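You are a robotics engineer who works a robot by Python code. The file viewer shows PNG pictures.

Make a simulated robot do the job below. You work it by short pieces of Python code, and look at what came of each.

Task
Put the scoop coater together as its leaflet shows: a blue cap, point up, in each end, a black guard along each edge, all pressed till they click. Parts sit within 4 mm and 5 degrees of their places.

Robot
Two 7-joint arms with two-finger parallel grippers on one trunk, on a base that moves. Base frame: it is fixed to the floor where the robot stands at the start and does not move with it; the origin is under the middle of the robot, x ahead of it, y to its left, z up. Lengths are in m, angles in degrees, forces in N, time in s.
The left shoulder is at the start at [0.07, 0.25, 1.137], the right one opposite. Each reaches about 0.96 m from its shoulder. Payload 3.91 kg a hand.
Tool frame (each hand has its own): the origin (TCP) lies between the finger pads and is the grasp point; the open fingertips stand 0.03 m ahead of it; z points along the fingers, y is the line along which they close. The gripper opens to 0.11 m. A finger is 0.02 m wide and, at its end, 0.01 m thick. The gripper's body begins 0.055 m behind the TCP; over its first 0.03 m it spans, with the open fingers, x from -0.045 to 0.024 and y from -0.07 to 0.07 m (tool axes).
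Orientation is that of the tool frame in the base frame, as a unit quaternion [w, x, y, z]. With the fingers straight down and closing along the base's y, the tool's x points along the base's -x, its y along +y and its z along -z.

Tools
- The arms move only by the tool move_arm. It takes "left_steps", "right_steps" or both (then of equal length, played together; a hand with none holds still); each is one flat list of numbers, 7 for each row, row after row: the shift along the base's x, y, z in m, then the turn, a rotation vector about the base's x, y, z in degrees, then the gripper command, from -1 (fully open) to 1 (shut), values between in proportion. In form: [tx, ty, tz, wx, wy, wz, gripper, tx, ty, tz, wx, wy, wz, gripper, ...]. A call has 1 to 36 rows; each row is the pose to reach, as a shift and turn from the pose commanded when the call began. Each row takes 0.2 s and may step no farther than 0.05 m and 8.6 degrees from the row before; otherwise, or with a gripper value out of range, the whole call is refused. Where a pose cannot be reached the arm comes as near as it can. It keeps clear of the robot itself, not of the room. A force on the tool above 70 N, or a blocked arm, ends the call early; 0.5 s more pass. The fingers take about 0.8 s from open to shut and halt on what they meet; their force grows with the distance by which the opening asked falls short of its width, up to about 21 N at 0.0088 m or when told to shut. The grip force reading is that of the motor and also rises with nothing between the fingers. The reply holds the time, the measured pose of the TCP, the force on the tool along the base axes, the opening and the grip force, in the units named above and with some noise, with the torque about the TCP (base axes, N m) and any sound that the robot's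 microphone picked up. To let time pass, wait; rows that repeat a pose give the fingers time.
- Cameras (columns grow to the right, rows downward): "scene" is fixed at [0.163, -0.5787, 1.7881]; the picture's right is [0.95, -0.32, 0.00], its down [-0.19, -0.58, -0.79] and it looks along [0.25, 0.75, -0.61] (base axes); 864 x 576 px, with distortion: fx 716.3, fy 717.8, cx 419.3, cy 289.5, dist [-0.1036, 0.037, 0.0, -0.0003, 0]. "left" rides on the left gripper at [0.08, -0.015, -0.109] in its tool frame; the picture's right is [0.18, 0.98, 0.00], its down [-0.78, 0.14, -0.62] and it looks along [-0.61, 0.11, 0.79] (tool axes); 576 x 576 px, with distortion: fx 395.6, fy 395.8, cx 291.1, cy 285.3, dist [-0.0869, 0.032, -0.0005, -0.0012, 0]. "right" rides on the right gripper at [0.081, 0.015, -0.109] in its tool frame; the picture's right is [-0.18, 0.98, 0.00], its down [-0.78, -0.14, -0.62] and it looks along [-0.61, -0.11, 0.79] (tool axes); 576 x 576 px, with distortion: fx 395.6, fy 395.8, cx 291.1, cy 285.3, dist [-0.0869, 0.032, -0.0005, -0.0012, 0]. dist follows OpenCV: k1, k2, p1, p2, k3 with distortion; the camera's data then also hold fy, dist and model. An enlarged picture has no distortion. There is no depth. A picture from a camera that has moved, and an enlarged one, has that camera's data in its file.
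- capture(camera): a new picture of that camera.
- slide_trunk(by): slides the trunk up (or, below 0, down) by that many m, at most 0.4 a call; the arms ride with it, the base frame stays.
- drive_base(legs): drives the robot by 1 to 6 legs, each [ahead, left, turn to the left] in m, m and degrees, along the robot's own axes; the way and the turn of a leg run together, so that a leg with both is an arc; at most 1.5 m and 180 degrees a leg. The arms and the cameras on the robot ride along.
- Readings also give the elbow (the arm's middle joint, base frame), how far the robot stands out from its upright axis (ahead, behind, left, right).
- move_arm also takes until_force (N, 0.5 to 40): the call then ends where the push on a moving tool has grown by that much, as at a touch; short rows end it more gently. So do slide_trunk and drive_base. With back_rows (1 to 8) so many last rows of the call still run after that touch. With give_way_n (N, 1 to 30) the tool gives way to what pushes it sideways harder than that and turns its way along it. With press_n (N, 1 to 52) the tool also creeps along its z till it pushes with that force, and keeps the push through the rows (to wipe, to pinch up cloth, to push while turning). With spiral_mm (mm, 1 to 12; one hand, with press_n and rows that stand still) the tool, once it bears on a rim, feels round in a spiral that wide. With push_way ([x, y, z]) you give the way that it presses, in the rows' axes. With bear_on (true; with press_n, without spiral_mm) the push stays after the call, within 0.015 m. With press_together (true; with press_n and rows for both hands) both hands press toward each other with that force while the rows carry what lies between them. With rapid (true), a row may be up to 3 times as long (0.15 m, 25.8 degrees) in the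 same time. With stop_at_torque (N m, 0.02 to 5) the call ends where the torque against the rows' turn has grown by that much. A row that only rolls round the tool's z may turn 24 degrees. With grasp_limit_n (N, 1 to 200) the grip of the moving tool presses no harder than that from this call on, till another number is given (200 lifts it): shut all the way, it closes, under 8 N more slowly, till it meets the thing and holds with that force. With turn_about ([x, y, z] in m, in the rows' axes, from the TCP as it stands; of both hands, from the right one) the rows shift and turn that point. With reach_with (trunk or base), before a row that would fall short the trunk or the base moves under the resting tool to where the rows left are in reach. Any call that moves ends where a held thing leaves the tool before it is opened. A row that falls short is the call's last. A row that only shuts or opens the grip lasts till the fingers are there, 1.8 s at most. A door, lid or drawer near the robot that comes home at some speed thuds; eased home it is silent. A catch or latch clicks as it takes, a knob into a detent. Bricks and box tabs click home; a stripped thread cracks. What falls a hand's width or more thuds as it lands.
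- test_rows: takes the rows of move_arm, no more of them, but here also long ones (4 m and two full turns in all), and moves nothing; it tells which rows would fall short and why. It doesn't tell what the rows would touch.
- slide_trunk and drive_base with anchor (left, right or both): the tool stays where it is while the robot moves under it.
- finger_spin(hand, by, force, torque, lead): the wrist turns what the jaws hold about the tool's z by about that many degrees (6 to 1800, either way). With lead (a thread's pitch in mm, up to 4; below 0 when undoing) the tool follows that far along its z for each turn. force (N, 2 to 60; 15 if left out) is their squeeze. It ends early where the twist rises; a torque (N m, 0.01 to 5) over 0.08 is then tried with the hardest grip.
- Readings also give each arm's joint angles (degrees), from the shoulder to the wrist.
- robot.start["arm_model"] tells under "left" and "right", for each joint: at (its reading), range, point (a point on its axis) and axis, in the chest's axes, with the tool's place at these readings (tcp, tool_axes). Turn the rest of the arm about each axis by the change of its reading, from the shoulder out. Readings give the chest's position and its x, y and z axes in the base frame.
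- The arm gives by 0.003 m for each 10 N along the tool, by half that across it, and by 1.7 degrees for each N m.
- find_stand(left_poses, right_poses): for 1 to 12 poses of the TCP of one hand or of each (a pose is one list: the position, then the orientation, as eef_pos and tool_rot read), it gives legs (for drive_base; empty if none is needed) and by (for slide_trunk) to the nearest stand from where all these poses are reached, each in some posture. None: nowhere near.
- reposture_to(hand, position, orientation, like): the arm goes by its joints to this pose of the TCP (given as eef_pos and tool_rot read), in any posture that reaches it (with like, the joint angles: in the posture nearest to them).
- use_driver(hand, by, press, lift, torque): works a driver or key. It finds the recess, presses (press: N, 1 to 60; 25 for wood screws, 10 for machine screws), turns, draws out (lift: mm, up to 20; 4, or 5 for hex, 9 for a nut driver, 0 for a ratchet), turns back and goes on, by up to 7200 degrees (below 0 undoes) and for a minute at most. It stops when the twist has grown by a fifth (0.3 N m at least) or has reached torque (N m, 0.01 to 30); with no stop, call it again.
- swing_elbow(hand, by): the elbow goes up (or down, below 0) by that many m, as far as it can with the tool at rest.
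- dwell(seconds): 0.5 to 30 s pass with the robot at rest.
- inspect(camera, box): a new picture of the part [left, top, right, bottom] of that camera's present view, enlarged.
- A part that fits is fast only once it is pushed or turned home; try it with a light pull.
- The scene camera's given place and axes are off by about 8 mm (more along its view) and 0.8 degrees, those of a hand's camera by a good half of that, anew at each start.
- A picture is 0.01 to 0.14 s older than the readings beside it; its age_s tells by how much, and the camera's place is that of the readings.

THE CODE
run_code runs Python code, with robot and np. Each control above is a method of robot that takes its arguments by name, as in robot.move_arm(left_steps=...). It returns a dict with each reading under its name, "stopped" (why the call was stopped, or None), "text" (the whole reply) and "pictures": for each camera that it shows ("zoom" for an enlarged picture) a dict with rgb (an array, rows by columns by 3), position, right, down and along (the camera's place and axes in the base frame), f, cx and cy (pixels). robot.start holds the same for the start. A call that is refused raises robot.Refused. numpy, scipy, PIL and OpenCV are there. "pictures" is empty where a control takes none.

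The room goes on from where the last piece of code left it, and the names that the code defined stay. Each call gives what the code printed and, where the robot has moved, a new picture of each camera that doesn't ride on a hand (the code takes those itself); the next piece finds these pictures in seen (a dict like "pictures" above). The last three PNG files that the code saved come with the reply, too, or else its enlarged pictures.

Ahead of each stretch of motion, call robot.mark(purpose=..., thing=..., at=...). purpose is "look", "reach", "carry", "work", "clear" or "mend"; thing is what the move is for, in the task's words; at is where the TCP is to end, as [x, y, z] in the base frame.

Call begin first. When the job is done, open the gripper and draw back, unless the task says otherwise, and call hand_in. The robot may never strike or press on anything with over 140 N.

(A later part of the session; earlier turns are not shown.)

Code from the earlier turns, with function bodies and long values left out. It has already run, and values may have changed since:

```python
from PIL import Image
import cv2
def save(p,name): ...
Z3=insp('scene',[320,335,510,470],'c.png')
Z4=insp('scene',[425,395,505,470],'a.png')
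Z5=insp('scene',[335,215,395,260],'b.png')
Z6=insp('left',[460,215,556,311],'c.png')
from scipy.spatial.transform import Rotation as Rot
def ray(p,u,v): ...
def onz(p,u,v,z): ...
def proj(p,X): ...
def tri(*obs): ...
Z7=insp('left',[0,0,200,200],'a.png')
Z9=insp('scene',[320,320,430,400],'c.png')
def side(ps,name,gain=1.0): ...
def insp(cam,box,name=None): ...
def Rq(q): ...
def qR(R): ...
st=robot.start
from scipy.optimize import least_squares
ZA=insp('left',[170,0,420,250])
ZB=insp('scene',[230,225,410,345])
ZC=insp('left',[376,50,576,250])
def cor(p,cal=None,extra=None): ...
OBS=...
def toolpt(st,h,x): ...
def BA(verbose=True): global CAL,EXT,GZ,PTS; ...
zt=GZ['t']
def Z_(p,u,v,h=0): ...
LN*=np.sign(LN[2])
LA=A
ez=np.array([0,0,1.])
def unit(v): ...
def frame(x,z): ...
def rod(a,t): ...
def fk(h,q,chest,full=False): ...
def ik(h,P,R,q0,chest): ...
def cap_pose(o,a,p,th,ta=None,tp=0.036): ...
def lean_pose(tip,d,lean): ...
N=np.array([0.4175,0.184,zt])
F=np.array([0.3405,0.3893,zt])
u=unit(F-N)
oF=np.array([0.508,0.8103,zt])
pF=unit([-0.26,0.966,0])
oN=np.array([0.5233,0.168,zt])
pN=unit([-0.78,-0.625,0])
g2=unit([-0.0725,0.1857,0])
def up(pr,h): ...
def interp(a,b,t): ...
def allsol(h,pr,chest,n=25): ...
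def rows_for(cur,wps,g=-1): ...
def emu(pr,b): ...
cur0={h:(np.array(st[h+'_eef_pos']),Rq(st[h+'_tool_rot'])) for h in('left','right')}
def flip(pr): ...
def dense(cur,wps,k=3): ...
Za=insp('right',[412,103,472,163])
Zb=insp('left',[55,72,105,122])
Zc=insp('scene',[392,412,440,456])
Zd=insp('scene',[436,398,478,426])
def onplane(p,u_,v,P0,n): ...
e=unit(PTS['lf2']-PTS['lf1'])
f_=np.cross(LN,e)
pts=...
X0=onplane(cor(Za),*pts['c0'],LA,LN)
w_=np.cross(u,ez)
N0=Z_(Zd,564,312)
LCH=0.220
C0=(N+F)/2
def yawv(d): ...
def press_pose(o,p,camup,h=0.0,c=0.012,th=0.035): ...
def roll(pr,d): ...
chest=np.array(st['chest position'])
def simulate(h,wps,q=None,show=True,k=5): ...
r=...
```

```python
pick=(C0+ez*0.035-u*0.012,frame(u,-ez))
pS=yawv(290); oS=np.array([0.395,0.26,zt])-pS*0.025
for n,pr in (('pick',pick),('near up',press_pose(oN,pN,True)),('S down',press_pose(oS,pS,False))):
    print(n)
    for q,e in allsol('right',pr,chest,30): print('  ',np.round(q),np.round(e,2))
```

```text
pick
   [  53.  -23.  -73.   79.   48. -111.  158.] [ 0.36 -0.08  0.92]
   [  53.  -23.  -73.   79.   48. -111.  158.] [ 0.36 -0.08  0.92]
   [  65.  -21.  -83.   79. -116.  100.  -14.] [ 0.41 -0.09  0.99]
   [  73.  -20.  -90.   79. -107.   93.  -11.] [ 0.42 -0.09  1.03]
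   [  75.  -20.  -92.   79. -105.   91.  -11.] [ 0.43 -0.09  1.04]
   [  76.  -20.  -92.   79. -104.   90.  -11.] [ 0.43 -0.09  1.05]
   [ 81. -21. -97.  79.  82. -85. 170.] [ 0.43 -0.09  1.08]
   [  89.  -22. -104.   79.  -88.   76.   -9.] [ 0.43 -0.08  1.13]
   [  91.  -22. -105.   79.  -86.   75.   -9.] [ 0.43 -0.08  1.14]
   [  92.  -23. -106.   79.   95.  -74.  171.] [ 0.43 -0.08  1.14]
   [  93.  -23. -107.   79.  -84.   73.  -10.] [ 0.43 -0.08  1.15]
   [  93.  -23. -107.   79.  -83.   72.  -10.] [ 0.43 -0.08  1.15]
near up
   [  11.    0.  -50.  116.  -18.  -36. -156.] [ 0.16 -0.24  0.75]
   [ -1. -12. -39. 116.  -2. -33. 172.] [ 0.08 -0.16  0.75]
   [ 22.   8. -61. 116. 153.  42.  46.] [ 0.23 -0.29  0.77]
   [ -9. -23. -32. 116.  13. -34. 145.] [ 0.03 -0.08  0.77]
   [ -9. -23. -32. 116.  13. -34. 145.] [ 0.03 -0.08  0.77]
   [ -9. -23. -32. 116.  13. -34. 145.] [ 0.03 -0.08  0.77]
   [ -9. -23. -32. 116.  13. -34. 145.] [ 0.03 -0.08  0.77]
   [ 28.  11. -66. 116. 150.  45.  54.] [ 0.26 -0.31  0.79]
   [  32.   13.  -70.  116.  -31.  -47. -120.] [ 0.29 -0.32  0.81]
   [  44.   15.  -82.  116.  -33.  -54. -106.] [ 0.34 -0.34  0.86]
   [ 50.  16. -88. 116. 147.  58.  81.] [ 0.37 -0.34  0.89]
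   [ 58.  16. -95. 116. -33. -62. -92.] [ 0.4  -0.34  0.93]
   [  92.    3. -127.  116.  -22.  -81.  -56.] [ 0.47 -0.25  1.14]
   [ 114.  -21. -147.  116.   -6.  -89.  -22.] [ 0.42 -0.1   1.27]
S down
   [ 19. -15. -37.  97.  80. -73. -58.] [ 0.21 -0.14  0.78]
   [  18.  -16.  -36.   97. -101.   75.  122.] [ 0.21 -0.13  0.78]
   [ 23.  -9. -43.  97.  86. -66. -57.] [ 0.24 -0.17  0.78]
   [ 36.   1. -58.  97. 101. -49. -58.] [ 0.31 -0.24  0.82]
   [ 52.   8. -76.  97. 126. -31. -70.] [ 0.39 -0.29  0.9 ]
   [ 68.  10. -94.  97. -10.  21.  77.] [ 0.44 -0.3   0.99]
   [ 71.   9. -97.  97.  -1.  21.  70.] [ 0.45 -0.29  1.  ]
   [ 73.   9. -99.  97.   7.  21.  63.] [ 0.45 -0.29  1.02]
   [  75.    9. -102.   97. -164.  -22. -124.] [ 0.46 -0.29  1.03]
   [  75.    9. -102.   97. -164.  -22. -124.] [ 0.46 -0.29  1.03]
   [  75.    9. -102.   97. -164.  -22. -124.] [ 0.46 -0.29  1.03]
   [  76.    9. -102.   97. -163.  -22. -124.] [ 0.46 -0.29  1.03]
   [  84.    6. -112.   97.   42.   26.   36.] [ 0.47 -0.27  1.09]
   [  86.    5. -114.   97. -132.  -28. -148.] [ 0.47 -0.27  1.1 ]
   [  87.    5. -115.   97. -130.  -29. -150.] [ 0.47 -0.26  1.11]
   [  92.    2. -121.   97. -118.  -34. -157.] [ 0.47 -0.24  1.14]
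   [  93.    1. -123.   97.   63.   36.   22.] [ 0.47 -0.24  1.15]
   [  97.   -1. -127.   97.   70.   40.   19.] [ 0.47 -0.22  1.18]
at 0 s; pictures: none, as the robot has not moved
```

```python
pick=(C0+ez*0.035+u*0.012,frame(-u,-ez))
qpre,e=ik('right',*up(pick,.09),np.array([88,-20,-95,79,85,-85,-9.]),chest); print(qpre,e)
q0=np.array(st['right_joint angles'])
A_,B_=cur0['right'][0],up(pick,.09)[0]
for t in np.linspace(0,1,9):
    P,R=fk('right',q0+(qpre-q0)*t,chest); s_=np.clip((P-A_)@(B_-A_)/((B_-A_)@(B_-A_)),0,1)
    print(np.round(P,3),round(np.linalg.norm(P-A_-s_*(B_-A_)),3),'leaf',round((P-LA)@LN,3))
for psi,S in ((70,[0.37,0.31]),(85,[0.36,0.33])):
    pS=yawv(psi+180); oS=np.array(S+[zt])-pS*0.02
    a=press_pose(oN,pN,False,0.05); b=press_pose(oS,pS,True,0.06)
    for rd in(1,-1):
        mid=interp(roll(a,90*rd),roll(b,-90*rd),.5)
        print(psi,S,rd)
        simulate('right',[pick,up(pick,.1),a,press_pose(oN,pN,False),a,mid,b,press_pose(oS,pS,True),b,up(pick,.1),pick],qpre)
    Lp=(oF+pF*0.019+ez*0.044,frame(np.cross(ez,pF),-ez)); Ls=(oS+pS*0.019+ez*0.044,frame(np.cross(ez,pS),-ez))
    Lm=(np.array([0.36,0.6,zt+0.13]),frame(yawv((195+psi-90)/2),-ez))
    Lv=lean_pose(np.array([0.31,0.52,zt+.13]),-u,20); Lv=flip(Lv)
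    w=[up(Lp,.06),Lp,up(Lp,.08),Lm,up(Ls,.05),Ls,up(Ls,.05),Lv]
    print('left'); simulate('left',w)
    print(robot.test_rows(left_steps=rows_for(cur0['left'],dense(cur0['left'],w)))['text'])
```

```text
[ 88.9055 -23.     -90.0222  78.6617  89.0957 -89.3868  -8.8996] 4.566043054896351
[0.572 0.058 1.107] 0.007 leaf 0.189
[0.497 0.174 1.113] 0.074 leaf 0.216
[0.439 0.265 1.164] 0.169 leaf 0.261
[0.43  0.33  1.222] 0.252 leaf 0.277
[0.465 0.377 1.24 ] 0.292 leaf 0.243
[0.506 0.406 1.193] 0.28 leaf 0.177
[0.51  0.405 1.096] 0.219 leaf 0.126
[0.46  0.367 0.996] 0.119 leaf 0.13
[0.375 0.295 0.943] 0.002 leaf 0.194
70 [0.37, 0.31] 1
     [ 73. -23. -90.  76.  73. -92. -11.] 3.1 3.1 elbow [ 0.41 -0.07  1.03] wrist [0.38 0.29 1.04]
     [ 91. -23. -90.  79.  91. -89.  -9.] 4.6 4.6 elbow [ 0.43 -0.07  1.14] wrist [0.38 0.29 1.14]
     [ 47.  13. -75. 121. -22. -59.  64.] 0.0 0.0 elbow [ 0.36 -0.32  0.87] wrist [0.35 0.03 1.  ]
     [ 42.  14. -77. 118. -29. -54.  68.] 0.0 0.0 elbow [ 0.34 -0.33  0.85] wrist [0.35 0.03 0.95]
     [ 47.  13. -75. 121. -22. -59.  64.] 0.0 0.0 elbow [ 0.36 -0.32  0.87] wrist [0.35 0.03 1.  ]
     [ 19.  -4. -57. 119.  -3. -44. 106.] 0.0 0.0 elbow [ 0.21 -0.2   0.76] wrist [0.32 0.07 0.99]
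     [  2. -20. -53. 113.  22. -45. 154.] 0.0 0.0 elbow [ 0.1  -0.1   0.77] wrist [0.3  0.12 0.99]
     [  2. -14. -54. 109.  26. -36. 152.] 0.0 0.0 elbow [ 0.1  -0.14  0.75] wrist [0.3  0.12 0.93]
     [  4. -18. -54. 113.  21. -44. 158.] 0.0 0.0 elbow [ 0.11 -0.11  0.76] wrist [0.3  0.12 0.99]
     [ 20. -23. -66. 108. 164. 114. 130.] 148.9 283.0 elbow [ 0.2  -0.08  0.8 ] wrist [0.26 0.19 1.05]
     [ 14. -23. -64.  99. 164. 108. 129.] 112.0 140.8 elbow [ 0.17 -0.08  0.79] wrist [0.28 0.21 0.99]
70 [0.37, 0.31] -1
     [ 73. -23. -90.  76.  73. -92. -11.] 3.1 3.1 elbow [ 0.41 -0.07  1.03] wrist [0.38 0.29 1.04]
     [ 91. -23. -90.  79.  91. -89.  -9.] 4.6 4.6 elbow [ 0.43 -0.07  1.14] wrist [0.38 0.29 1.14]
     [ 47.  13. -75. 121. -22. -59.  64.] 0.0 0.0 elbow [ 0.36 -0.32  0.87] wrist [0.35 0.03 1.  ]
     [ 42.  14. -77. 118. -29. -54.  68.] 0.0 0.0 elbow [ 0.34 -0.33  0.85] wrist [0.35 0.03 0.95]
     [ 47.  13. -75. 121. -22. -59.  64.] 0.0 0.0 elbow [ 0.36 -0.32  0.87] wrist [0.35 0.03 1.  ]
     [  79.    6. -105.  119.  -22.  -62.   10.] 0.0 0.0 elbow [ 0.46 -0.27  1.06] wrist [0.32 0.07 0.99]
     [ 103.  -14. -123.  113.  -25.  -62.  -46.] 0.0 0.0 elbow [ 0.45 -0.14  1.22] wrist [0.3  0.12 0.99]
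     [  87.  -10. -122.  109.  -33.  -58.  -56.] 0.0 0.0 elbow [ 0.46 -0.16  1.11] wrist [0.3  0.12 0.93]
     [  90.   -7. -114.  113.  -26.  -55.  -63.] 0.0 0.0 elbow [ 0.47 -0.18  1.13] wrist [0.3  0.12 0.99]
     [ 91. -23. -90.  79.  91. -89.  -9.] 4.6 7.6 elbow [ 0.43 -0.07  1.14] wrist [0.38 0.29 1.14]
     [ 73. -23. -90.  76.  73. -92. -11.] 3.1 4.5 elbow [ 0.41 -0.07  1.03] wrist [0.38 0.29 1.04]
left
     [-62. 109.  35.  47. 117. -76. -16.] 0.0 0.0 elbow [0.2  0.62 1.19] wrist [0.5  0.83 1.11]
     [-66. 116.  16.  45. 138. -65. -23.] 0.0 0.0 elbow [0.24 0.61 1.19] wrist [0.5  0.83 1.05]
     [-52. 116.  10.  47. 134. -72. -21.] 0.0 0.0 elbow [0.22 0.61 1.23] wrist [0.5  0.83 1.13]
     [ 13. 120. -40. 114. 111. -58. -89.] 0.0 0.0 elbow [0.04 0.6  1.33] wrist [0.36 0.6  1.14]
     [ -35.  127.   16.  139.   93.  -52. -135.] 0.0 0.0 elbow [0.23 0.57 1.33] wrist [0.37 0.31 1.1 ]
     [ -46.  128.   17.  137.   83.  -48. -129.] 0.0 0.0 elbow [0.26 0.56 1.3 ] wrist [0.37 0.31 1.05]
     [ -36.  125.   18.  139.   93.  -54. -135.] 0.0 0.0 elbow [0.22 0.57 1.32] wrist [0.37 0.31 1.1 ]
     [ 20. 132. -53. 123. 142. -47. -90.] 0.0 0.0 elbow [-0.01  0.56  1.38] wrist [0.28 0.59 1.15]
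every row is in reach
85 [0.36, 0.33] 1
     [ 73. -23. -90.  76.  73. -92. -11.] 3.1 3.1 elbow [ 0.41 -0.07  1.03] wrist [0.38 0.29 1.04]
     [ 91. -23. -90.  79.  91. -89.  -9.] 4.6 4.6 elbow [ 0.43 -0.07  1.14] wrist [0.38 0.29 1.14]
     [ 47.  13. -75. 121. -22. -59.  64.] 0.0 0.0 elbow [ 0.36 -0.32  0.87] wrist [0.35 0.03 1.  ]
     [ 42.  14. -77. 118. -29. -54.  68.] 0.0 0.0 elbow [ 0.34 -0.33  0.85] wrist [0.35 0.03 0.95]
     [ 47.  13. -75. 121. -22. -59.  64.] 0.0 0.0 elbow [ 0.36 -0.32  0.87] wrist [0.35 0.03 1.  ]
     [ 23.  -2. -58. 117.   8. -40. 102.] 0.0 0.0 elbow [ 0.24 -0.22  0.77] wrist [0.34 0.06 0.99]
     [ 12. -17. -52. 108.  44. -48. 147.] 0.0 0.0 elbow [ 0.17 -0.12  0.77] wrist [0.34 0.13 0.99]
     [ 14. -10. -56. 104.  50. -38. 144.] 0.0 0.0 elbow [ 0.18 -0.16  0.76] wrist [0.34 0.13 0.93]
     [ 16. -14. -55. 108.  43. -45. 153.] 0.0 0.0 elbow [ 0.19 -0.14  0.77] wrist [0.34 0.13 0.99]
     [ 20. -23. -66. 108. 164. 114. 130.] 148.9 277.4 elbow [ 0.2  -0.08  0.8 ] wrist [0.26 0.19 1.05]
     [ 14. -23. -64.  99. 164. 108. 129.] 112.0 140.8 elbow [ 0.17 -0.08  0.79] wrist [0.28 0.21 0.99]
85 [0.36, 0.33] -1
     [ 73. -23. -90.  76.  73. -92. -11.] 3.1 3.1 elbow [ 0.41 -0.07  1.03] wrist [0.38 0.29 1.04]
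     [ 91. -23. -90.  79.  91. -89.  -9.] 4.6 4.6 elbow [ 0.43 -0.07  1.14] wrist [0.38 0.29 1.14]
     [ 47.  13. -75. 121. -22. -59.  64.] 0.0 0.0 elbow [ 0.36 -0.32  0.87] wrist [0.35 0.03 1.  ]
     [ 42.  14. -77. 118. -29. -54.  68.] 0.0 0.0 elbow [ 0.34 -0.33  0.85] wrist [0.35 0.03 0.95]
     [ 47.  13. -75. 121. -22. -59.  64.] 0.0 0.0 elbow [ 0.36 -0.32  0.87] wrist [0.35 0.03 1.  ]
     [  81.    7. -106.  117.  -24.  -52.   14.] 0.0 0.0 elbow [ 0.46 -0.28  1.07] wrist [0.34 0.06 0.99]
     [ 102.  -12. -123.  108.  -44.  -47.  -34.] 0.0 0.0 elbow [ 0.45 -0.15  1.21] wrist [0.34 0.13 0.99]
     [  88.   -9. -122.  104.  -50.  -42.  -41.] 0.0 0.0 elbow [ 0.46 -0.17  1.12] wrist [0.34 0.13 0.93]
     [  92.   -6. -115.  108.  -42.  -38.  -47.] 0.0 0.0 elbow [ 0.47 -0.19  1.14] wrist [0.34 0.13 0.99]
     [ 91. -23. -90.  79.  91. -89.  -9.] 4.6 4.6 elbow [ 0.43 -0.07  1.14] wrist [0.38 0.29 1.14]
     [ 73. -23. -90.  76.  73. -92. -11.] 3.1 4.5 elbow [ 0.41 -0.07  1.03] wrist [0.38 0.29 1.04]
left
     [-62. 109.  35.  47. 117. -76. -16.] 0.0 0.0 elbow [0.2  0.62 1.19] wrist [0.5  0.83 1.11]
     [-66. 116.  16.  45. 138. -65. -23.] 0.0 0.0 elbow [0.24 0.61 1.19] wrist [0.5  0.83 1.05]
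     [-52. 116.  10.  47. 134. -72. -21.] 0.0 0.0 elbow [0.22 0.61 1.23] wrist [0.5  0.83 1.13]
     [ 12. 121. -39. 114. 112. -57. -82.] 0.0 0.0 elbow [0.04 0.6  1.33] wrist [0.36 0.6  1.14]
     [ -30.  123.   11.  140.   92.  -54. -124.] 0.0 0.0 elbow [0.2  0.58 1.32] wrist [0.36 0.33 1.1 ]
     [ -42.  124.   13.  138.   82.  -50. -118.] 0.0 0.0 elbow [0.23 0.58 1.29] wrist [0.36 0.33 1.05]
     [ -31.  122.   12.  140.   92.  -55. -124.] 0.0 0.0 elbow [0.2  0.59 1.31] wrist [0.36 0.33 1.1 ]
     [ 21. 131. -53. 123. 141. -48. -89.] 0.0 0.0 elbow [-0.01  0.56  1.38] wrist [0.28 0.59 1.15]
every row is in reach
at 0 s; pictures: scene
```

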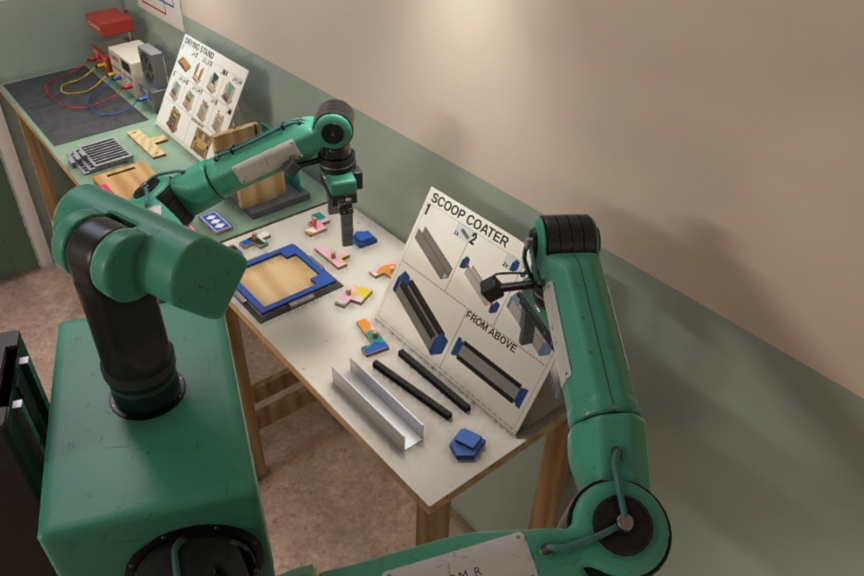

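```python
bb=[-0.02,0.08,0,0]
pick1=(C0+ez*0.035-u*0.012,frame(u,-ez))
a=press_pose(oN,pN,True,0.05)
for al in (70,80,90,100,110):
    for be in (75,90,105):
        m=lean_pose(np.array([0.44,0.25,zt+0.17]),yawv(al),be)
        w=[up(pick1,.06),pick1,up(pick1,.08),m,a,press_pose(oN,pN,True)]
        t=robot.test_rows(right_steps=rows_for(cur0['right'],dense(cur0['right'],[emu(x,bb) for x in w],6)))['text']
        print(al,be,t[:150])
```

```text
70 75 right hand would fall short: row 30, 31, 32, 33, 34, 35 (row 30: the arm would meet the robot's body; short by 0.017 m and 6.0 degrees; another postur
70 90 right hand would fall short: row 30, 31, 32, 33, 34 (row 30: the arm would meet the robot's body; short by 0.011 m and 4.0 degrees; another posture of
70 105 right hand would fall short: row 30, 31, 32, 33, 34 (row 30: the arm would meet the robot's body; short by 0.008 m and 3.0 degrees; another posture of
80 75 right hand would fall short: row 30, 31, 32, 33, 34 (row 30: the arm would meet the robot's body; short by 0.011 m and 5.0 degrees; another posture of
80 90 right hand would fall short: row 30, 31, 32, 33, 34 (row 30: the arm would meet the robot's body; short by 0.007 m and 3.0 degrees; another posture of
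80 105 every row is in reach
90 75 right hand would fall short: row 30, 31, 32, 33, 34 (row 30: the arm would meet the robot's body; short by 0.006 m and 4.0 degrees; another posture of
90 90 every row is in reach
90 105 every row is in reach
100 75 every row is in reach
100 90 every row is in reach
100 105 every row is in reach
110 75 every row is in reach
110 90 every row is in reach
110 105 every row is in reach
at 0 s; pictures: scene
```

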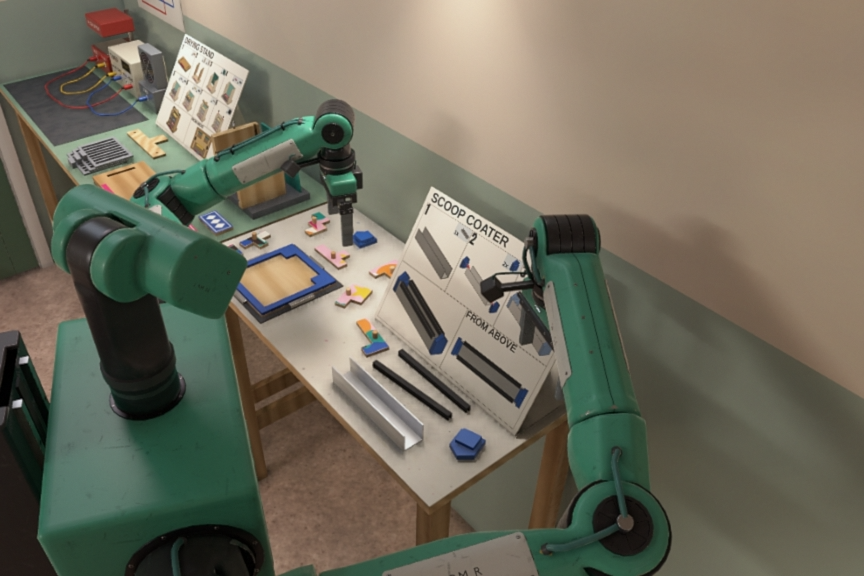

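```python
import time
t0=time.time()
for bb in ([-0.02,0.08,0,0],[-0.04,0.12,0,0]):
  for psi,S in ((60,[0.385,0.30]),(85,[0.37,0.32]),(110,[0.37,0.32])):
    for rd in (1,-1):
        pS=yawv(psi+180); oS=np.array(S+[zt])-pS*0.02
        b=press_pose(oS,pS,False,0.05); mid=interp(roll(a,90*rd),roll(b,-90*rd),.5)
        m=lean_pose(np.array([0.44,0.25,zt+0.17]),yawv(100),90)
        back=[interp(b,roll(m,90*rd),1.0)[0:2],up(pick1,.1)] if psi>100 else [up(pick1,.1)]
        w=[up(pick1,.06),pick1,up(pick1,.08),m,a,press_pose(oN,pN,True),a,mid,b,press_pose(oS,pS,False),b]+back+[pick1]
        t=robot.test_rows(right_steps=rows_for(cur0['right'],dense(cur0['right'],[emu(x,bb) for x in w],2)))['text']
        print(bb,psi,rd,t[:220])
print(time.time()-t0)
```

```text
[-0.02, 0.08, 0, 0] 60 1 right hand would fall short: row 24, 25, 26 (row 24: the arm would meet the robot's body; short by 0.016 m and 204.0 degrees; another posture of the arm reaches the last pose; with reach_with the robot looks for a place 
[-0.02, 0.08, 0, 0] 60 -1 right hand would fall short: row 18, 19, 20, 21, 22, 23, 24, 25, 26 (row 18: the arm would meet the robot's body; short by 0.031 m and 33.0 degrees; another posture of the arm reaches the last pose; with reach_with the r
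[-0.02, 0.08, 0, 0] 85 1 right hand would fall short: row 23, 24, 25, 26 (row 23: the arm would meet the robot's body; short by 0.014 m and 88.0 degrees; another posture of the arm reaches the last pose; with reach_with the robot looks for a pla
[-0.02, 0.08, 0, 0] 85 -1 right hand would fall short: row 18, 19, 20, 21, 22, 23, 24, 25, 26 (row 18: the arm would meet the robot's body; short by 0.018 m and 16.0 degrees; another posture of the arm reaches the last pose; with reach_with the r
[-0.02, 0.08, 0, 0] 110 1 every row is in reach
[-0.02, 0.08, 0, 0] 110 -1 right hand would fall short: row 26, 27, 28 (row 26: the arm would meet the robot's body; short by 0.034 m and 44.0 degrees; another posture of the arm reaches the last pose; with reach_with the robot looks for a place f
[-0.04, 0.12, 0, 0] 60 1 right hand would fall short: row 23, 24, 25, 26 (row 23: the arm would meet the robot's body; short by 0.014 m and 114.0 degrees; another posture of the arm reaches the last pose; with reach_with the robot looks for a pl
[-0.04, 0.12, 0, 0] 60 -1 right hand would fall short: row 18, 19, 20, 21, 22, 23, 24, 25, 26 (row 18: joint 5, 7 at its end (1 is at the shoulder); short by 0.01 m and 8.0 degrees; another posture of the arm reaches the last pose; with reach_wit
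[-0.04, 0.12, 0, 0] 85 1 right hand would fall short: row 23, 24, 25, 26 (row 23: the arm would meet the robot's body; short by 0.011 m and 71.0 degrees; another posture of the arm reaches the last pose; with reach_with the robot looks for a pla
[-0.04, 0.12, 0, 0] 85 -1 right hand would fall short: row 23, 24, 25, 26 (row 23: joint 5 at its end (1 is at the shoulder); short by 0.016 m and 45.0 degrees; another posture of the arm reaches the last pose; with reach_with the robot looks for
[-0.04, 0.12, 0, 0] 110 1 every row is in reach
[-0.04, 0.12, 0, 0] 110 -1 every row is in reach
24.871081829071045
at 0 s; pictures: scene
```

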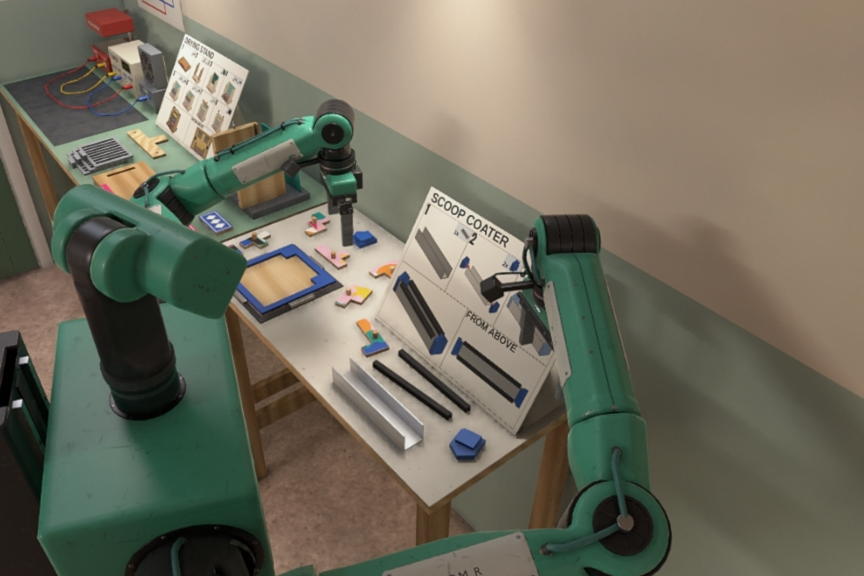

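```python
for bb in ([0,0,0,0],[-0.02,0.08,0,0],[-0.04,0.12,0,0],[-0.06,0.12,0,0],[-0.06,0.16,0,0]):
    out=[]
    for dy in (0,5,10,15,20):
        pp=yawv(218.7-dy); a=press_pose(oN,pp,True,0.05)
        w=[up(pick1,.06),pick1,up(pick1,.08),m,a,press_pose(oN,pp,True)]
        t=robot.test_rows(right_steps=rows_for(cur0['right'],dense(cur0['right'],[emu(x,bb) for x in w],1)))['text']
        out.append('ok' if t.startswith('every') else t[28:42])
    pS=yawv(290); oS=np.array([0.37,0.32,zt])-pS*0.02
    Ls=(oS+pS*0.019+ez*0.044,frame(np.cross(ez,pS),-ez)); Lm=(np.array([0.36,0.6,zt+0.13]),frame(yawv(108),-ez))
    w=[up(Lp,.06),Lp,up(Lp,.08),Lm,up(Ls,.05),Ls,up(Ls,.05),Lv]
    print(bb,out,robot.test_rows(left_steps=rows_for(cur0['left'],[emu(x,bb) for x in w]))['text'][:150])
```

```text
[0, 0, 0, 0] [' row 5, 6 (row', 'ok', ' row 5, 6 (row', ' row 5, 6 (row', 'ok'] every row is in reach
[-0.02, 0.08, 0, 0] ['ok', 'ok', 'ok', 'ok', 'ok'] every row is in reach
[-0.04, 0.12, 0, 0] ['ok', 'ok', 'ok', 'ok', 'ok'] every row is in reach
[-0.06, 0.12, 0, 0] ['ok', 'ok', 'ok', 'ok', 'ok'] every row is in reach
[-0.06, 0.16, 0, 0] ['ok', 'ok', 'ok', 'ok', 'ok'] every row is in reach
at 0 s; pictures: scene
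```

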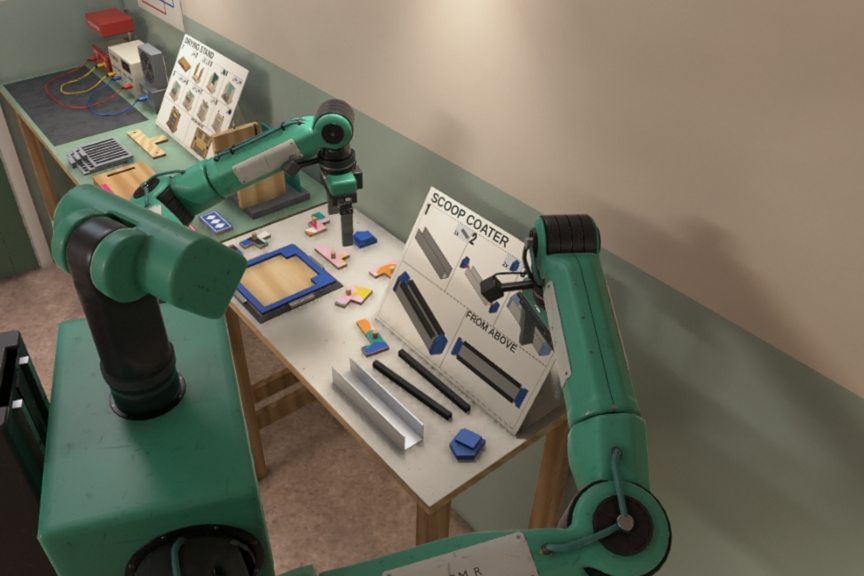

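```python
robot.mark(purpose='reach',thing='channel of the scoop coater and the far blue cap',at=[0.535,0.18,1.10])
st=robot.drive_base(legs=[[-0.04,0.12,0]])
print(st['text'])
def cap(cam):
    p=robot.capture(camera=cam)['pictures'][cam]; p['cam']=cam; return p
L1=cap('left'); R1=cap('right'); side([L1,R1],'a.png')
print(robot.capture(camera='left').keys())
```

```text
time: 1.7
left_eef_pos: [0.3509, 0.6939, 1.0638]
left_tool_rot: [-0.001, -0.001, 1.0, -0.001]
left_wrist_force: [-0.4, 0.0, -0.9]
left_wrist_torque: [0.0, 0.03, 0.03]
left_finger_gap: 0.1102
left_finger_force: 0.0
left_joint angles: [-25.2, 82.1, 50.4, 111.5, 92.4, -115.7, 17.1]
left_elbow: [0.026, 0.7683, 1.0959]
right_eef_pos: [0.5337, 0.1821, 1.1005]
right_tool_rot: [-0.001, 0.0, 1.0, -0.002]
right_wrist_force: [0.3, 0.7, -0.1]
right_wrist_torque: [-0.03, -0.01, 0.0]
right_finger_gap: 0.1102
right_finger_force: 0.0
right_joint angles: [94.5, 6.6, -72.2, 81.7, -88.2, 108.8, -103.9]
right_elbow: [0.4275, -0.1554, 1.1734]
trunk travel left (down, up): [-0.572, 0.368]
robot x, y, heading: [-0.0426, 0.1182, -0.2]
stands out: [0.622, 0.29, 0.72, 0.348]
chest position: [-0.0367, 0.1238, 1.136]
chest axes: [[1.0, 0.0005, -0.0029], [-0.0005, 1.0, -0.0033], [0.0029, 0.0033, 1.0]]
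dict_keys(['stopped', 'text', 'taken', 'pictures'])
at 2 s; pictures: scene, a.png
```

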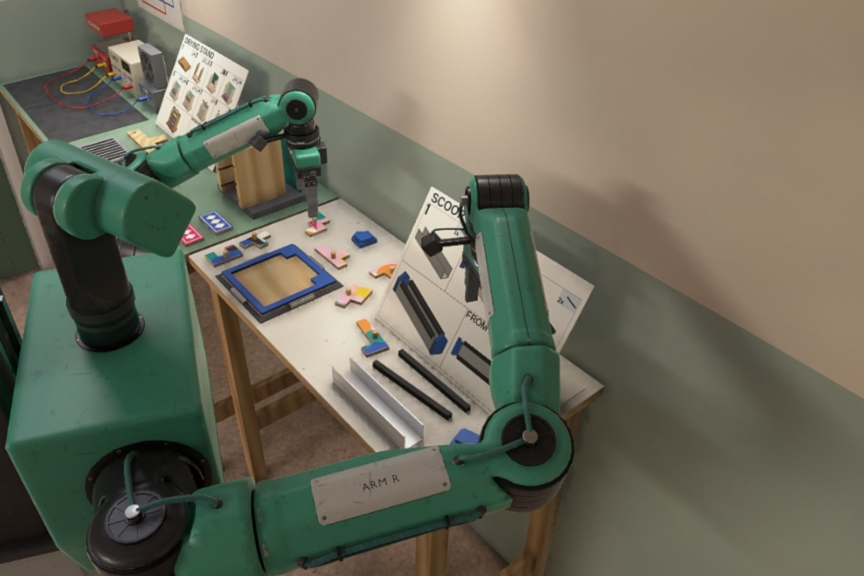

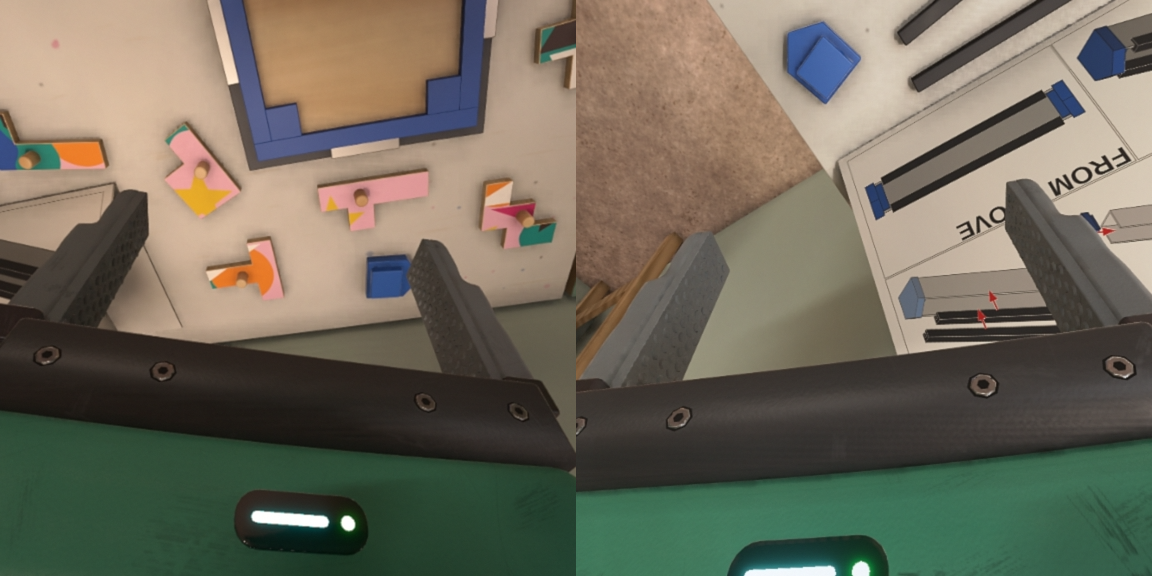

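```python
from scipy import ndimage as ndi
def ortho(p,X,half=0.01,res=0.0002):
    n=int(half/res); g=np.arange(-n,n+1)*res; xx,yy=np.meshgrid(g,g)
    W=np.stack([X[0]+xx,X[1]-yy,X[2]+0*xx],-1); uv=proj(cor(p),W.reshape(-1,3)).reshape(len(g),len(g),2).astype(np.float32)
    return cv2.remap(np.asarray(p['rgb']).astype(np.float32),uv[...,0],uv[...,1],cv2.INTER_LINEAR),W
def blob(p,X):
    im,W=ortho(p,X); g=im[...,1]
    if g.min()<25: return None,im
    d=(ndi.gaussian_filter(g,22)-ndi.gaussian_filter(g,5))/g.mean()
    m=d[25:-25,25:-25]; i,j=np.unravel_index(m.argmax(),m.shape); i+=25; j+=25
    lab,_=ndi.label(d>d[i,j]*0.4); M=lab==lab[i,j]
    out=np.abs(d[~ndi.binary_dilation(M,iterations=8)]).max()
    if d[i,j]<0.035 or M.sum()>1200 or out>0.55*d[i,j]: return None,im
    wgt=(d-d[i,j]*0.4)*M; Xc=(W*wgt[...,None]).sum((0,1))/wgt.sum()
    return Xc,im
SP={}
for k,(p,u_,v) in dict(s_red=(Z9,82,149),s_dot=(Z9,210,163),s_pink=(Z9,104,324),s_g1=(Z9,100,533),s_g2=(Z4,312,279),s_r3=(Z3,406,570),s_g3=(Z3,450,571),s_b=(Z5,342,101),s_b2=(Z5,570,134),s_gr2=(ZB,365,133),s_b3=(ZB,451,64),s_r2=(ZC,521,407)).items():
    SP[k]=Z_(p,u_,v); OBS[k]=('t',[])
for k in('dot','red','spot2','gr2'): del OBS[k]
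sheet=[]
def add_from(p):
    for k,X in SP.items():
        uv=proj(cor(p),X)[0]; H,Wd=p['rgb'].shape[:2]
        if (X-p['position'])@p['along']>0 and 0<uv[0]<Wd and 0<uv[1]<H and not any(q['cam']==p['cam'] and np.allclose(q['position'],p['position'],atol=0.002) for q,_,_ in OBS[k][1]):
            Xc,im=blob(p,X)
            if Xc is not None:
                OBS[k][1].append((p,*proj(cor(p),Xc)[0])); sheet.append(im); print(p['cam'],k,np.round((Xc-X)[:2]*1000,1),end='; ')
def zoom_at(cam,X,half,P=None):
    P=P or cap(cam); q=cor(P); d=(X-q['position'])@q['along']
    if d<=0: return None
    uv=proj(q,X)[0]; H,Wd=P['rgb'].shape[:2]; r=min(max(half*q['f']/d,20),H/2)
    if not(0<uv[0]<Wd and 0<uv[1]<H): return None
    rx=r*Wd/H; cx=np.clip(uv[0],rx,Wd-rx); cy=np.clip(uv[1],r,H-r)
    return insp(cam,[cx-rx,cy-r,cx+rx,cy+r])
def add_spots(cam):
    P=cap(cam)
    for k,X in SP.items():
        z=zoom_at(cam,X,0.03,P)
        if z is not None: add_from(z)
for p in (Z9,Z4,Z5,Z6,Z7,ZA,ZC): add_from(p)
for c in('scene','left','right'): add_spots(c)
def show_sheet(name):
    ims=sheet+[sheet[0]*0]*((-len(sheet))%10)
    Image.fromarray(np.concatenate([np.concatenate(ims[i:i+10],1) for i in range(0,len(ims),10)],0).astype(np.uint8)).save(name)
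show_sheet('a.png')
Rc1=zoom_at('right',oN+pN*0.025+ez*.01,0.045); Lc1=zoom_at('left',oF+pF*0.025+ez*.01,0.045); Rg1=zoom_at('right',np.array([0.52,0.235,zt]),0.045)
side([Lc1,Rc1],'b.png',1.3)
```

```text
scene s_red [0.2 0.2]; scene s_dot [ 0.1 -0.2]; scene s_g2 [ 0.2 -0.1]; scene s_b [0.5 0.2]; left s_dot [ 0.4 -0.2]; left s_r2 [-0.1 -0.2]; scene s_b3 [-0.5  0.5]; left s_red [0.4 0.1]; left s_dot [0.2 0. ]; left s_b3 [0.3 1.6]; left s_r2 [0.1 0.3]; right s_g2 [ 0.  -0.6];
at 2 s; pictures: a.png, b.png
```

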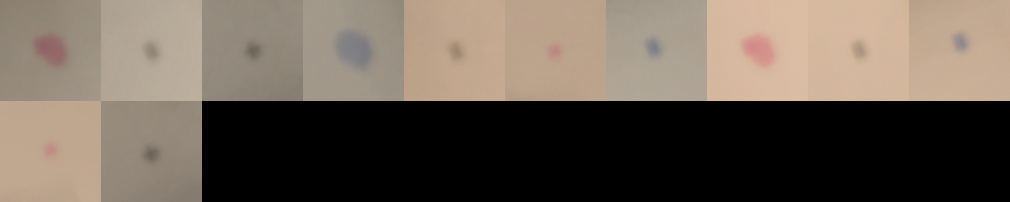

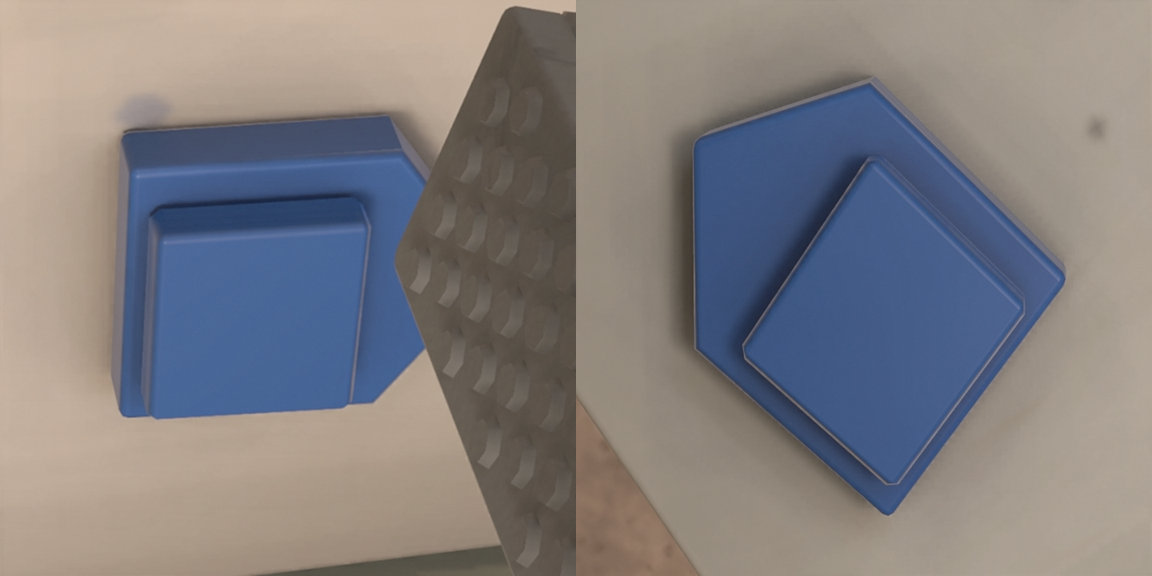

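```python
def runBA(v=False):
    global OBS,zt
    full=OBS; OBS={k:o for k,o in full.items() if len(o[1])>=2}
    try: BA(v)
    finally: OBS=full
    zt=GZ['t']
    for k in SP:
        if k in PTS: SP[k]=PTS[k]
        else: SP[k][2]=zt
runBA()
def blue_contour(p,step=4,near=None):
    im=np.asarray(p['rgb']).astype(float); b=(im[...,2]-im[...,0])/(im.sum(2)+20)
    M=ndi.binary_fill_holes(ndi.binary_closing(ndi.gaussian_filter(b,1)>0.02,iterations=3)); lab,n=ndi.label(M)
    k=np.bincount(lab.ravel())[1:].argmax()+1; M=lab==k
    c=max(cv2.findContours(M.astype(np.uint8),cv2.RETR_EXTERNAL,cv2.CHAIN_APPROX_NONE)[0],key=len)[:,0].astype(float)
    H,W=M.shape; c=c[(c[:,0]>4)&(c[:,1]>4)&(c[:,0]<W-5)&(c[:,1]<H-5)]
    return c[::step]
from scipy.spatial import ConvexHull
def sd_poly(V,c):
    V=V[ConvexHull(V).vertices]; A=V; B=np.roll(V,-1,0); E=B-A
    D=c[:,None]-A[None]; t=np.clip((D*E).sum(2)/(E*E).sum(1),0,1); dist=np.linalg.norm(D-t[...,None]*E,axis=2).min(1)
    ins=((E[None,:,0]*D[...,1]-E[None,:,1]*D[...,0])>0).all(1); return np.where(ins,-dist,dist)
CD=np.array([0.0495,0.012,0.041,0.057,0.0362,0.009,0.0038,0.035,0.001]) # W,T,side,tip,plugW,plugD,p0,p1,r
def cap_parts(D,shrink=True):
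    W,T,hs,ht,pw,pd,p0,p1,r=D; r=r if shrink else 0   # cap frame: x=p, y=w, z=a
    pl=[(x,y,z) for z in(r,T-r) for x,y in((r,W/2-r),(hs-.55*r,W/2-r),(ht-1.2*r,0),(hs-.55*r,-W/2+r),(r,-W/2+r))]
    pg=[(x,y,z) for z in(T+r,T+pd-r) for x,y in((p0+r,pw/2-r),(p1-r,pw/2-r),(p1-r,-pw/2+r),(p0+r,-pw/2+r))]
    return [np.array(pl),np.array(pg)]
def sil_res(q,c,parts,P,R,r):
    d=(P-q['position'])@q['along']
    return np.min([sd_poly(proj(q,V@R.T+P),c) for V in parts],0)*d/q['f']-r
def draw(p,parts_list,gain=1.3):
    im=(255*(np.asarray(p['rgb'])/255.)**(1/gain)).astype(np.uint8).copy(); q=cor(p)
    for parts,P,R in parts_list:
        for V in parts:
            uv=np.round(proj(q,V@R.T+P)*16).astype(int); n=len(V)//2
            for i in range(n):
                for a_,b_ in((i,(i+1)%n),(n+i,n+(i+1)%n),(i,n+i)): cv2.line(im,tuple(map(int,uv[a_])),tuple(map(int,uv[b_])),(255,40,40),1,cv2.LINE_AA,4)
    return im
pics=[(Z4,oN,218.7),(Rc1,oN,218.7),(Z5,oF,105),(Z6,oF,105),(Lc1,oF,105)]
cs=[blue_contour(p) for p,_,_ in pics]; qs=[cor(p) for p,_,_ in pics]
def f(x):
    D=x[:9]; r=[(D-CD)/np.array([.002]*8+[.0003])]
    for i in range(len(pics)):
        y=x[9+3*i:12+3*i]; r.append(sil_res(qs[i],cs[i],cap_parts(D),np.array([y[0],y[1],zt]),rod(ez,y[2]),D[8])/0.0002)
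    return np.concatenate(r)
x0=np.concatenate([CD]+[[o[0],o[1],np.radians(a_)] for _,o,a_ in pics])
s=least_squares(f,x0,loss='soft_l1',x_scale=1e-3); s=least_squares(f,s.x,loss='cauchy',x_scale=1e-3)
CD=s.x[:9]; print(CD*1000); Y=s.x[9:].reshape(-1,3); print(Y[:,:2],np.degrees(Y[:,2]),np.median(np.abs(s.fun)))
ims=[draw(p,[(cap_parts(CD,False),np.array([y[0],y[1],zt]),rod(ez,y[2]))]) for (p,_,_),y in zip(pics,Y)]
side([ims[1],ims[3],ims[0][:,200:700]],'a.png')
```

```text
{'scene': array([-0.0011,  0.0095, -0.0189,  0.0051,  0.0077, -0.0084]), 'left': array([ 0.0023, -0.0001, -0.0012,  0.0093,  0.0004, -0.0023]), 'right': array([ 0.0025,  0.0003,  0.0106, -0.0003,  0.0087,  0.004 ])}
sd {'scene': array([0.004 , 0.0036, 0.0048, 0.0023, 0.0029, 0.0029]), 'left': array([0.0007, 0.0009, 0.001 , 0.0045, 0.0028, 0.0023]), 'right': array([0.0012, 0.0009, 0.001 , 0.0048, 0.0065, 0.004 ])}
{'c': np.float64(0.8279383038920741), 'g': np.float64(0.83676562700796), 'l': np.float64(0.8206816156875708), 'p': np.float64(0.8259270605413247), 't': np.float64(0.8177503321292553)} {'c': np.float64(0.001538858094438635), 'g': np.float64(0.0015349566815296843), 'l': np.float64(0.0014328466800738425), 'p': np.float64(0.0013223190149597944), 't': np.float64(0.0013129375695195805)}
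[49.8536 11.7765 41.5872 58.6798 36.8705  8.7327  3.1048 35.5291  1.3335]
[[0.5234 0.1674]
 [0.5233 0.167 ]
 [0.507  0.8085]
 [0.5074 0.8092]
 [0.5075 0.8096]] [218.8602 218.7678 105.1344 105.1367 105.1658] 0.3142685178234868
at 2 s; pictures: a.png
```

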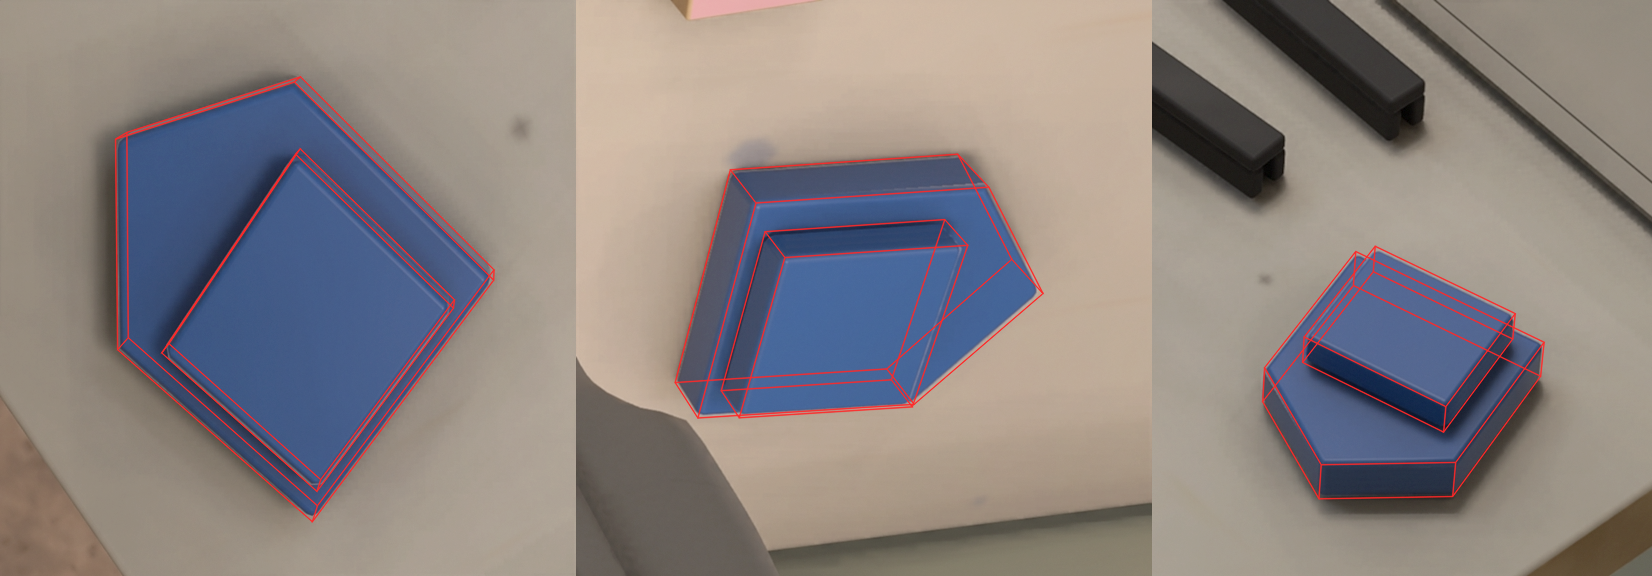

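```python
oN=np.array([0.5233,0.1672,zt]); pN=yawv(218.8); oF=np.array([0.5074,0.8094,zt]); pF=yawv(105.15)
N[2]=F[2]=C0[2]=zt
def pose(h): return np.array(st[h+'_eef_pos']),Rq(st[h+'_tool_rot'])
GR={'left':-1.,'right':-1.}
def gw(w): return 1-2*w/0.11
def curve(cur,wps,sm=0.06):
    ps=[cur]+list(wps); L=[max(np.linalg.norm(b[0]-a[0])/0.04,np.degrees(Rot.from_matrix(b[1]@a[1].T).magnitude())/7.5,1e-3) for a,b in zip(ps,ps[1:])]
    S=np.concatenate([[0],np.cumsum(L)]); X=[]
    for s in np.linspace(0,S[-1],201):
        i=min(np.searchsorted(S,s,'right')-1,len(L)-1); P,R=interp(ps[i],ps[i+1],(s-S[i])/L[i]); q=Rot.from_matrix(R).as_quat()
        if X and q@X[-1][3:]<0: q=-q
        X.append(np.concatenate([P,q]))
    X=np.array(X); E=np.concatenate([2*X[0]-X[:0:-1],X,2*X[-1]-X[-2::-1]])
    return ndi.gaussian_filter1d(E,min(sm,0.7/S[-1])*200,axis=0)[200:401],S[-1]
def sample(X,n):
    k=min(2.0,n/2); t=np.arange(1,n+1.); 
    s=np.where(t<k,t*t/(2*k),np.where(t>n-k,n-k-(n-t)**2/(2*k),t-k/2))/(n-k)
    Y=np.stack([np.interp(s*200,np.arange(201),X[:,j]) for j in range(7)],1)
    return [(y[:3],Rot.from_quat(y[3:]).as_matrix()) for y in Y]
def plan(n=None,g={},**w):
    C={h:curve(pose(h),w[h]) for h in w}; n=n or int(np.ceil(max(c[1] for c in C.values())))+2
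    out={}; P={}
    for h in w:
        P[h]=sample(C[h][0],n); rows=np.array(rows_for(pose(h),P[h],GR[h])).reshape(-1,7)
        if h in g: rows[:,6]=np.interp(np.arange(1,n+1),[0,max(1,n*0.7)],[GR[h],g[h]])
        out[h+'_steps']=[float(x) for x in rows.ravel()]
    return out,P
def brief(r,hs=('left','right')):
    print('t',r['time'],'stopped',r['stopped'],{k:v for k,v in r.items() if not k.startswith(('left_','right_','chest','trunk','robot','stands')) and k not in('time','stopped','text','pictures')})
    for h in hs: print(' ',h,r[h+'_eef_pos'],r[h+'_tool_rot'],'F',r[h+'_wrist_force'],'T',r[h+'_wrist_torque'],'gap',r[h+'_finger_gap'],r[h+'_finger_force'],'q',r[h+'_joint angles'],'elb',r[h+'_elbow'])
    print('  chest',r['chest position'])
def run(steps,**kw):
    global st
    st=robot.move_arm(**steps,**kw)
    for k,v in steps.items(): GR[k[:-6]]=v[-1]
    brief(st,[k[:-6] for k in steps])
Lp=(oF+pF*0.0194+ez*0.0438,frame(np.cross(ez,pF),-ez)); pick1=(C0+ez*0.035-u*0.012,frame(u,-ez))
steps,_=plan(left=[up(Lp,.09),up(Lp,.03)],right=[up(pick1,.11),up(pick1,.055)],g=dict(left=gw(.052),right=gw(.066)))
t=robot.test_rows(**steps)['text']; print(t)
if t.startswith('every'):
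    robot.mark(purpose='reach',thing='far blue cap (left hand) and channel (right hand)',at=[float(x) for x in Lp[0]])
    run(steps)
    L2=cap('left'); R2=cap('right'); side([L2,R2],'a.png')
```

```text
every row is in reach
t 5.3 stopped None {"left joints allow a turn about the tool's z of": [170.0, -190.0], "right joints allow a turn about the tool's z of": [180.0, -160.0]}
  left [0.5015, 0.8249, 0.8938] [-0.001, -0.129, 0.992, 0.0] F [0.4, 0.7, -0.2] T [-0.01, -0.01, 0.0] gap 0.0532 0.0 q [-53.2, 110.5, 27.4, 70.0, 112.0, -69.2, 4.4] elb [0.1625, 0.7388, 1.2098]
  right [0.3828, 0.2735, 0.9104] [-0.001, 0.567, 0.824, -0.001] F [0.3, 0.7, -0.1] T [0.05, -0.01, 0.03] gap 0.066 0.0 q [89.1, -2.2, -94.3, 98.6, -91.6, 85.9, -10.0] elb [0.4298, -0.0939, 1.1311]
  chest [-0.0351, 0.123, 1.1364]
at 5 s; pictures: scene, a.png
```

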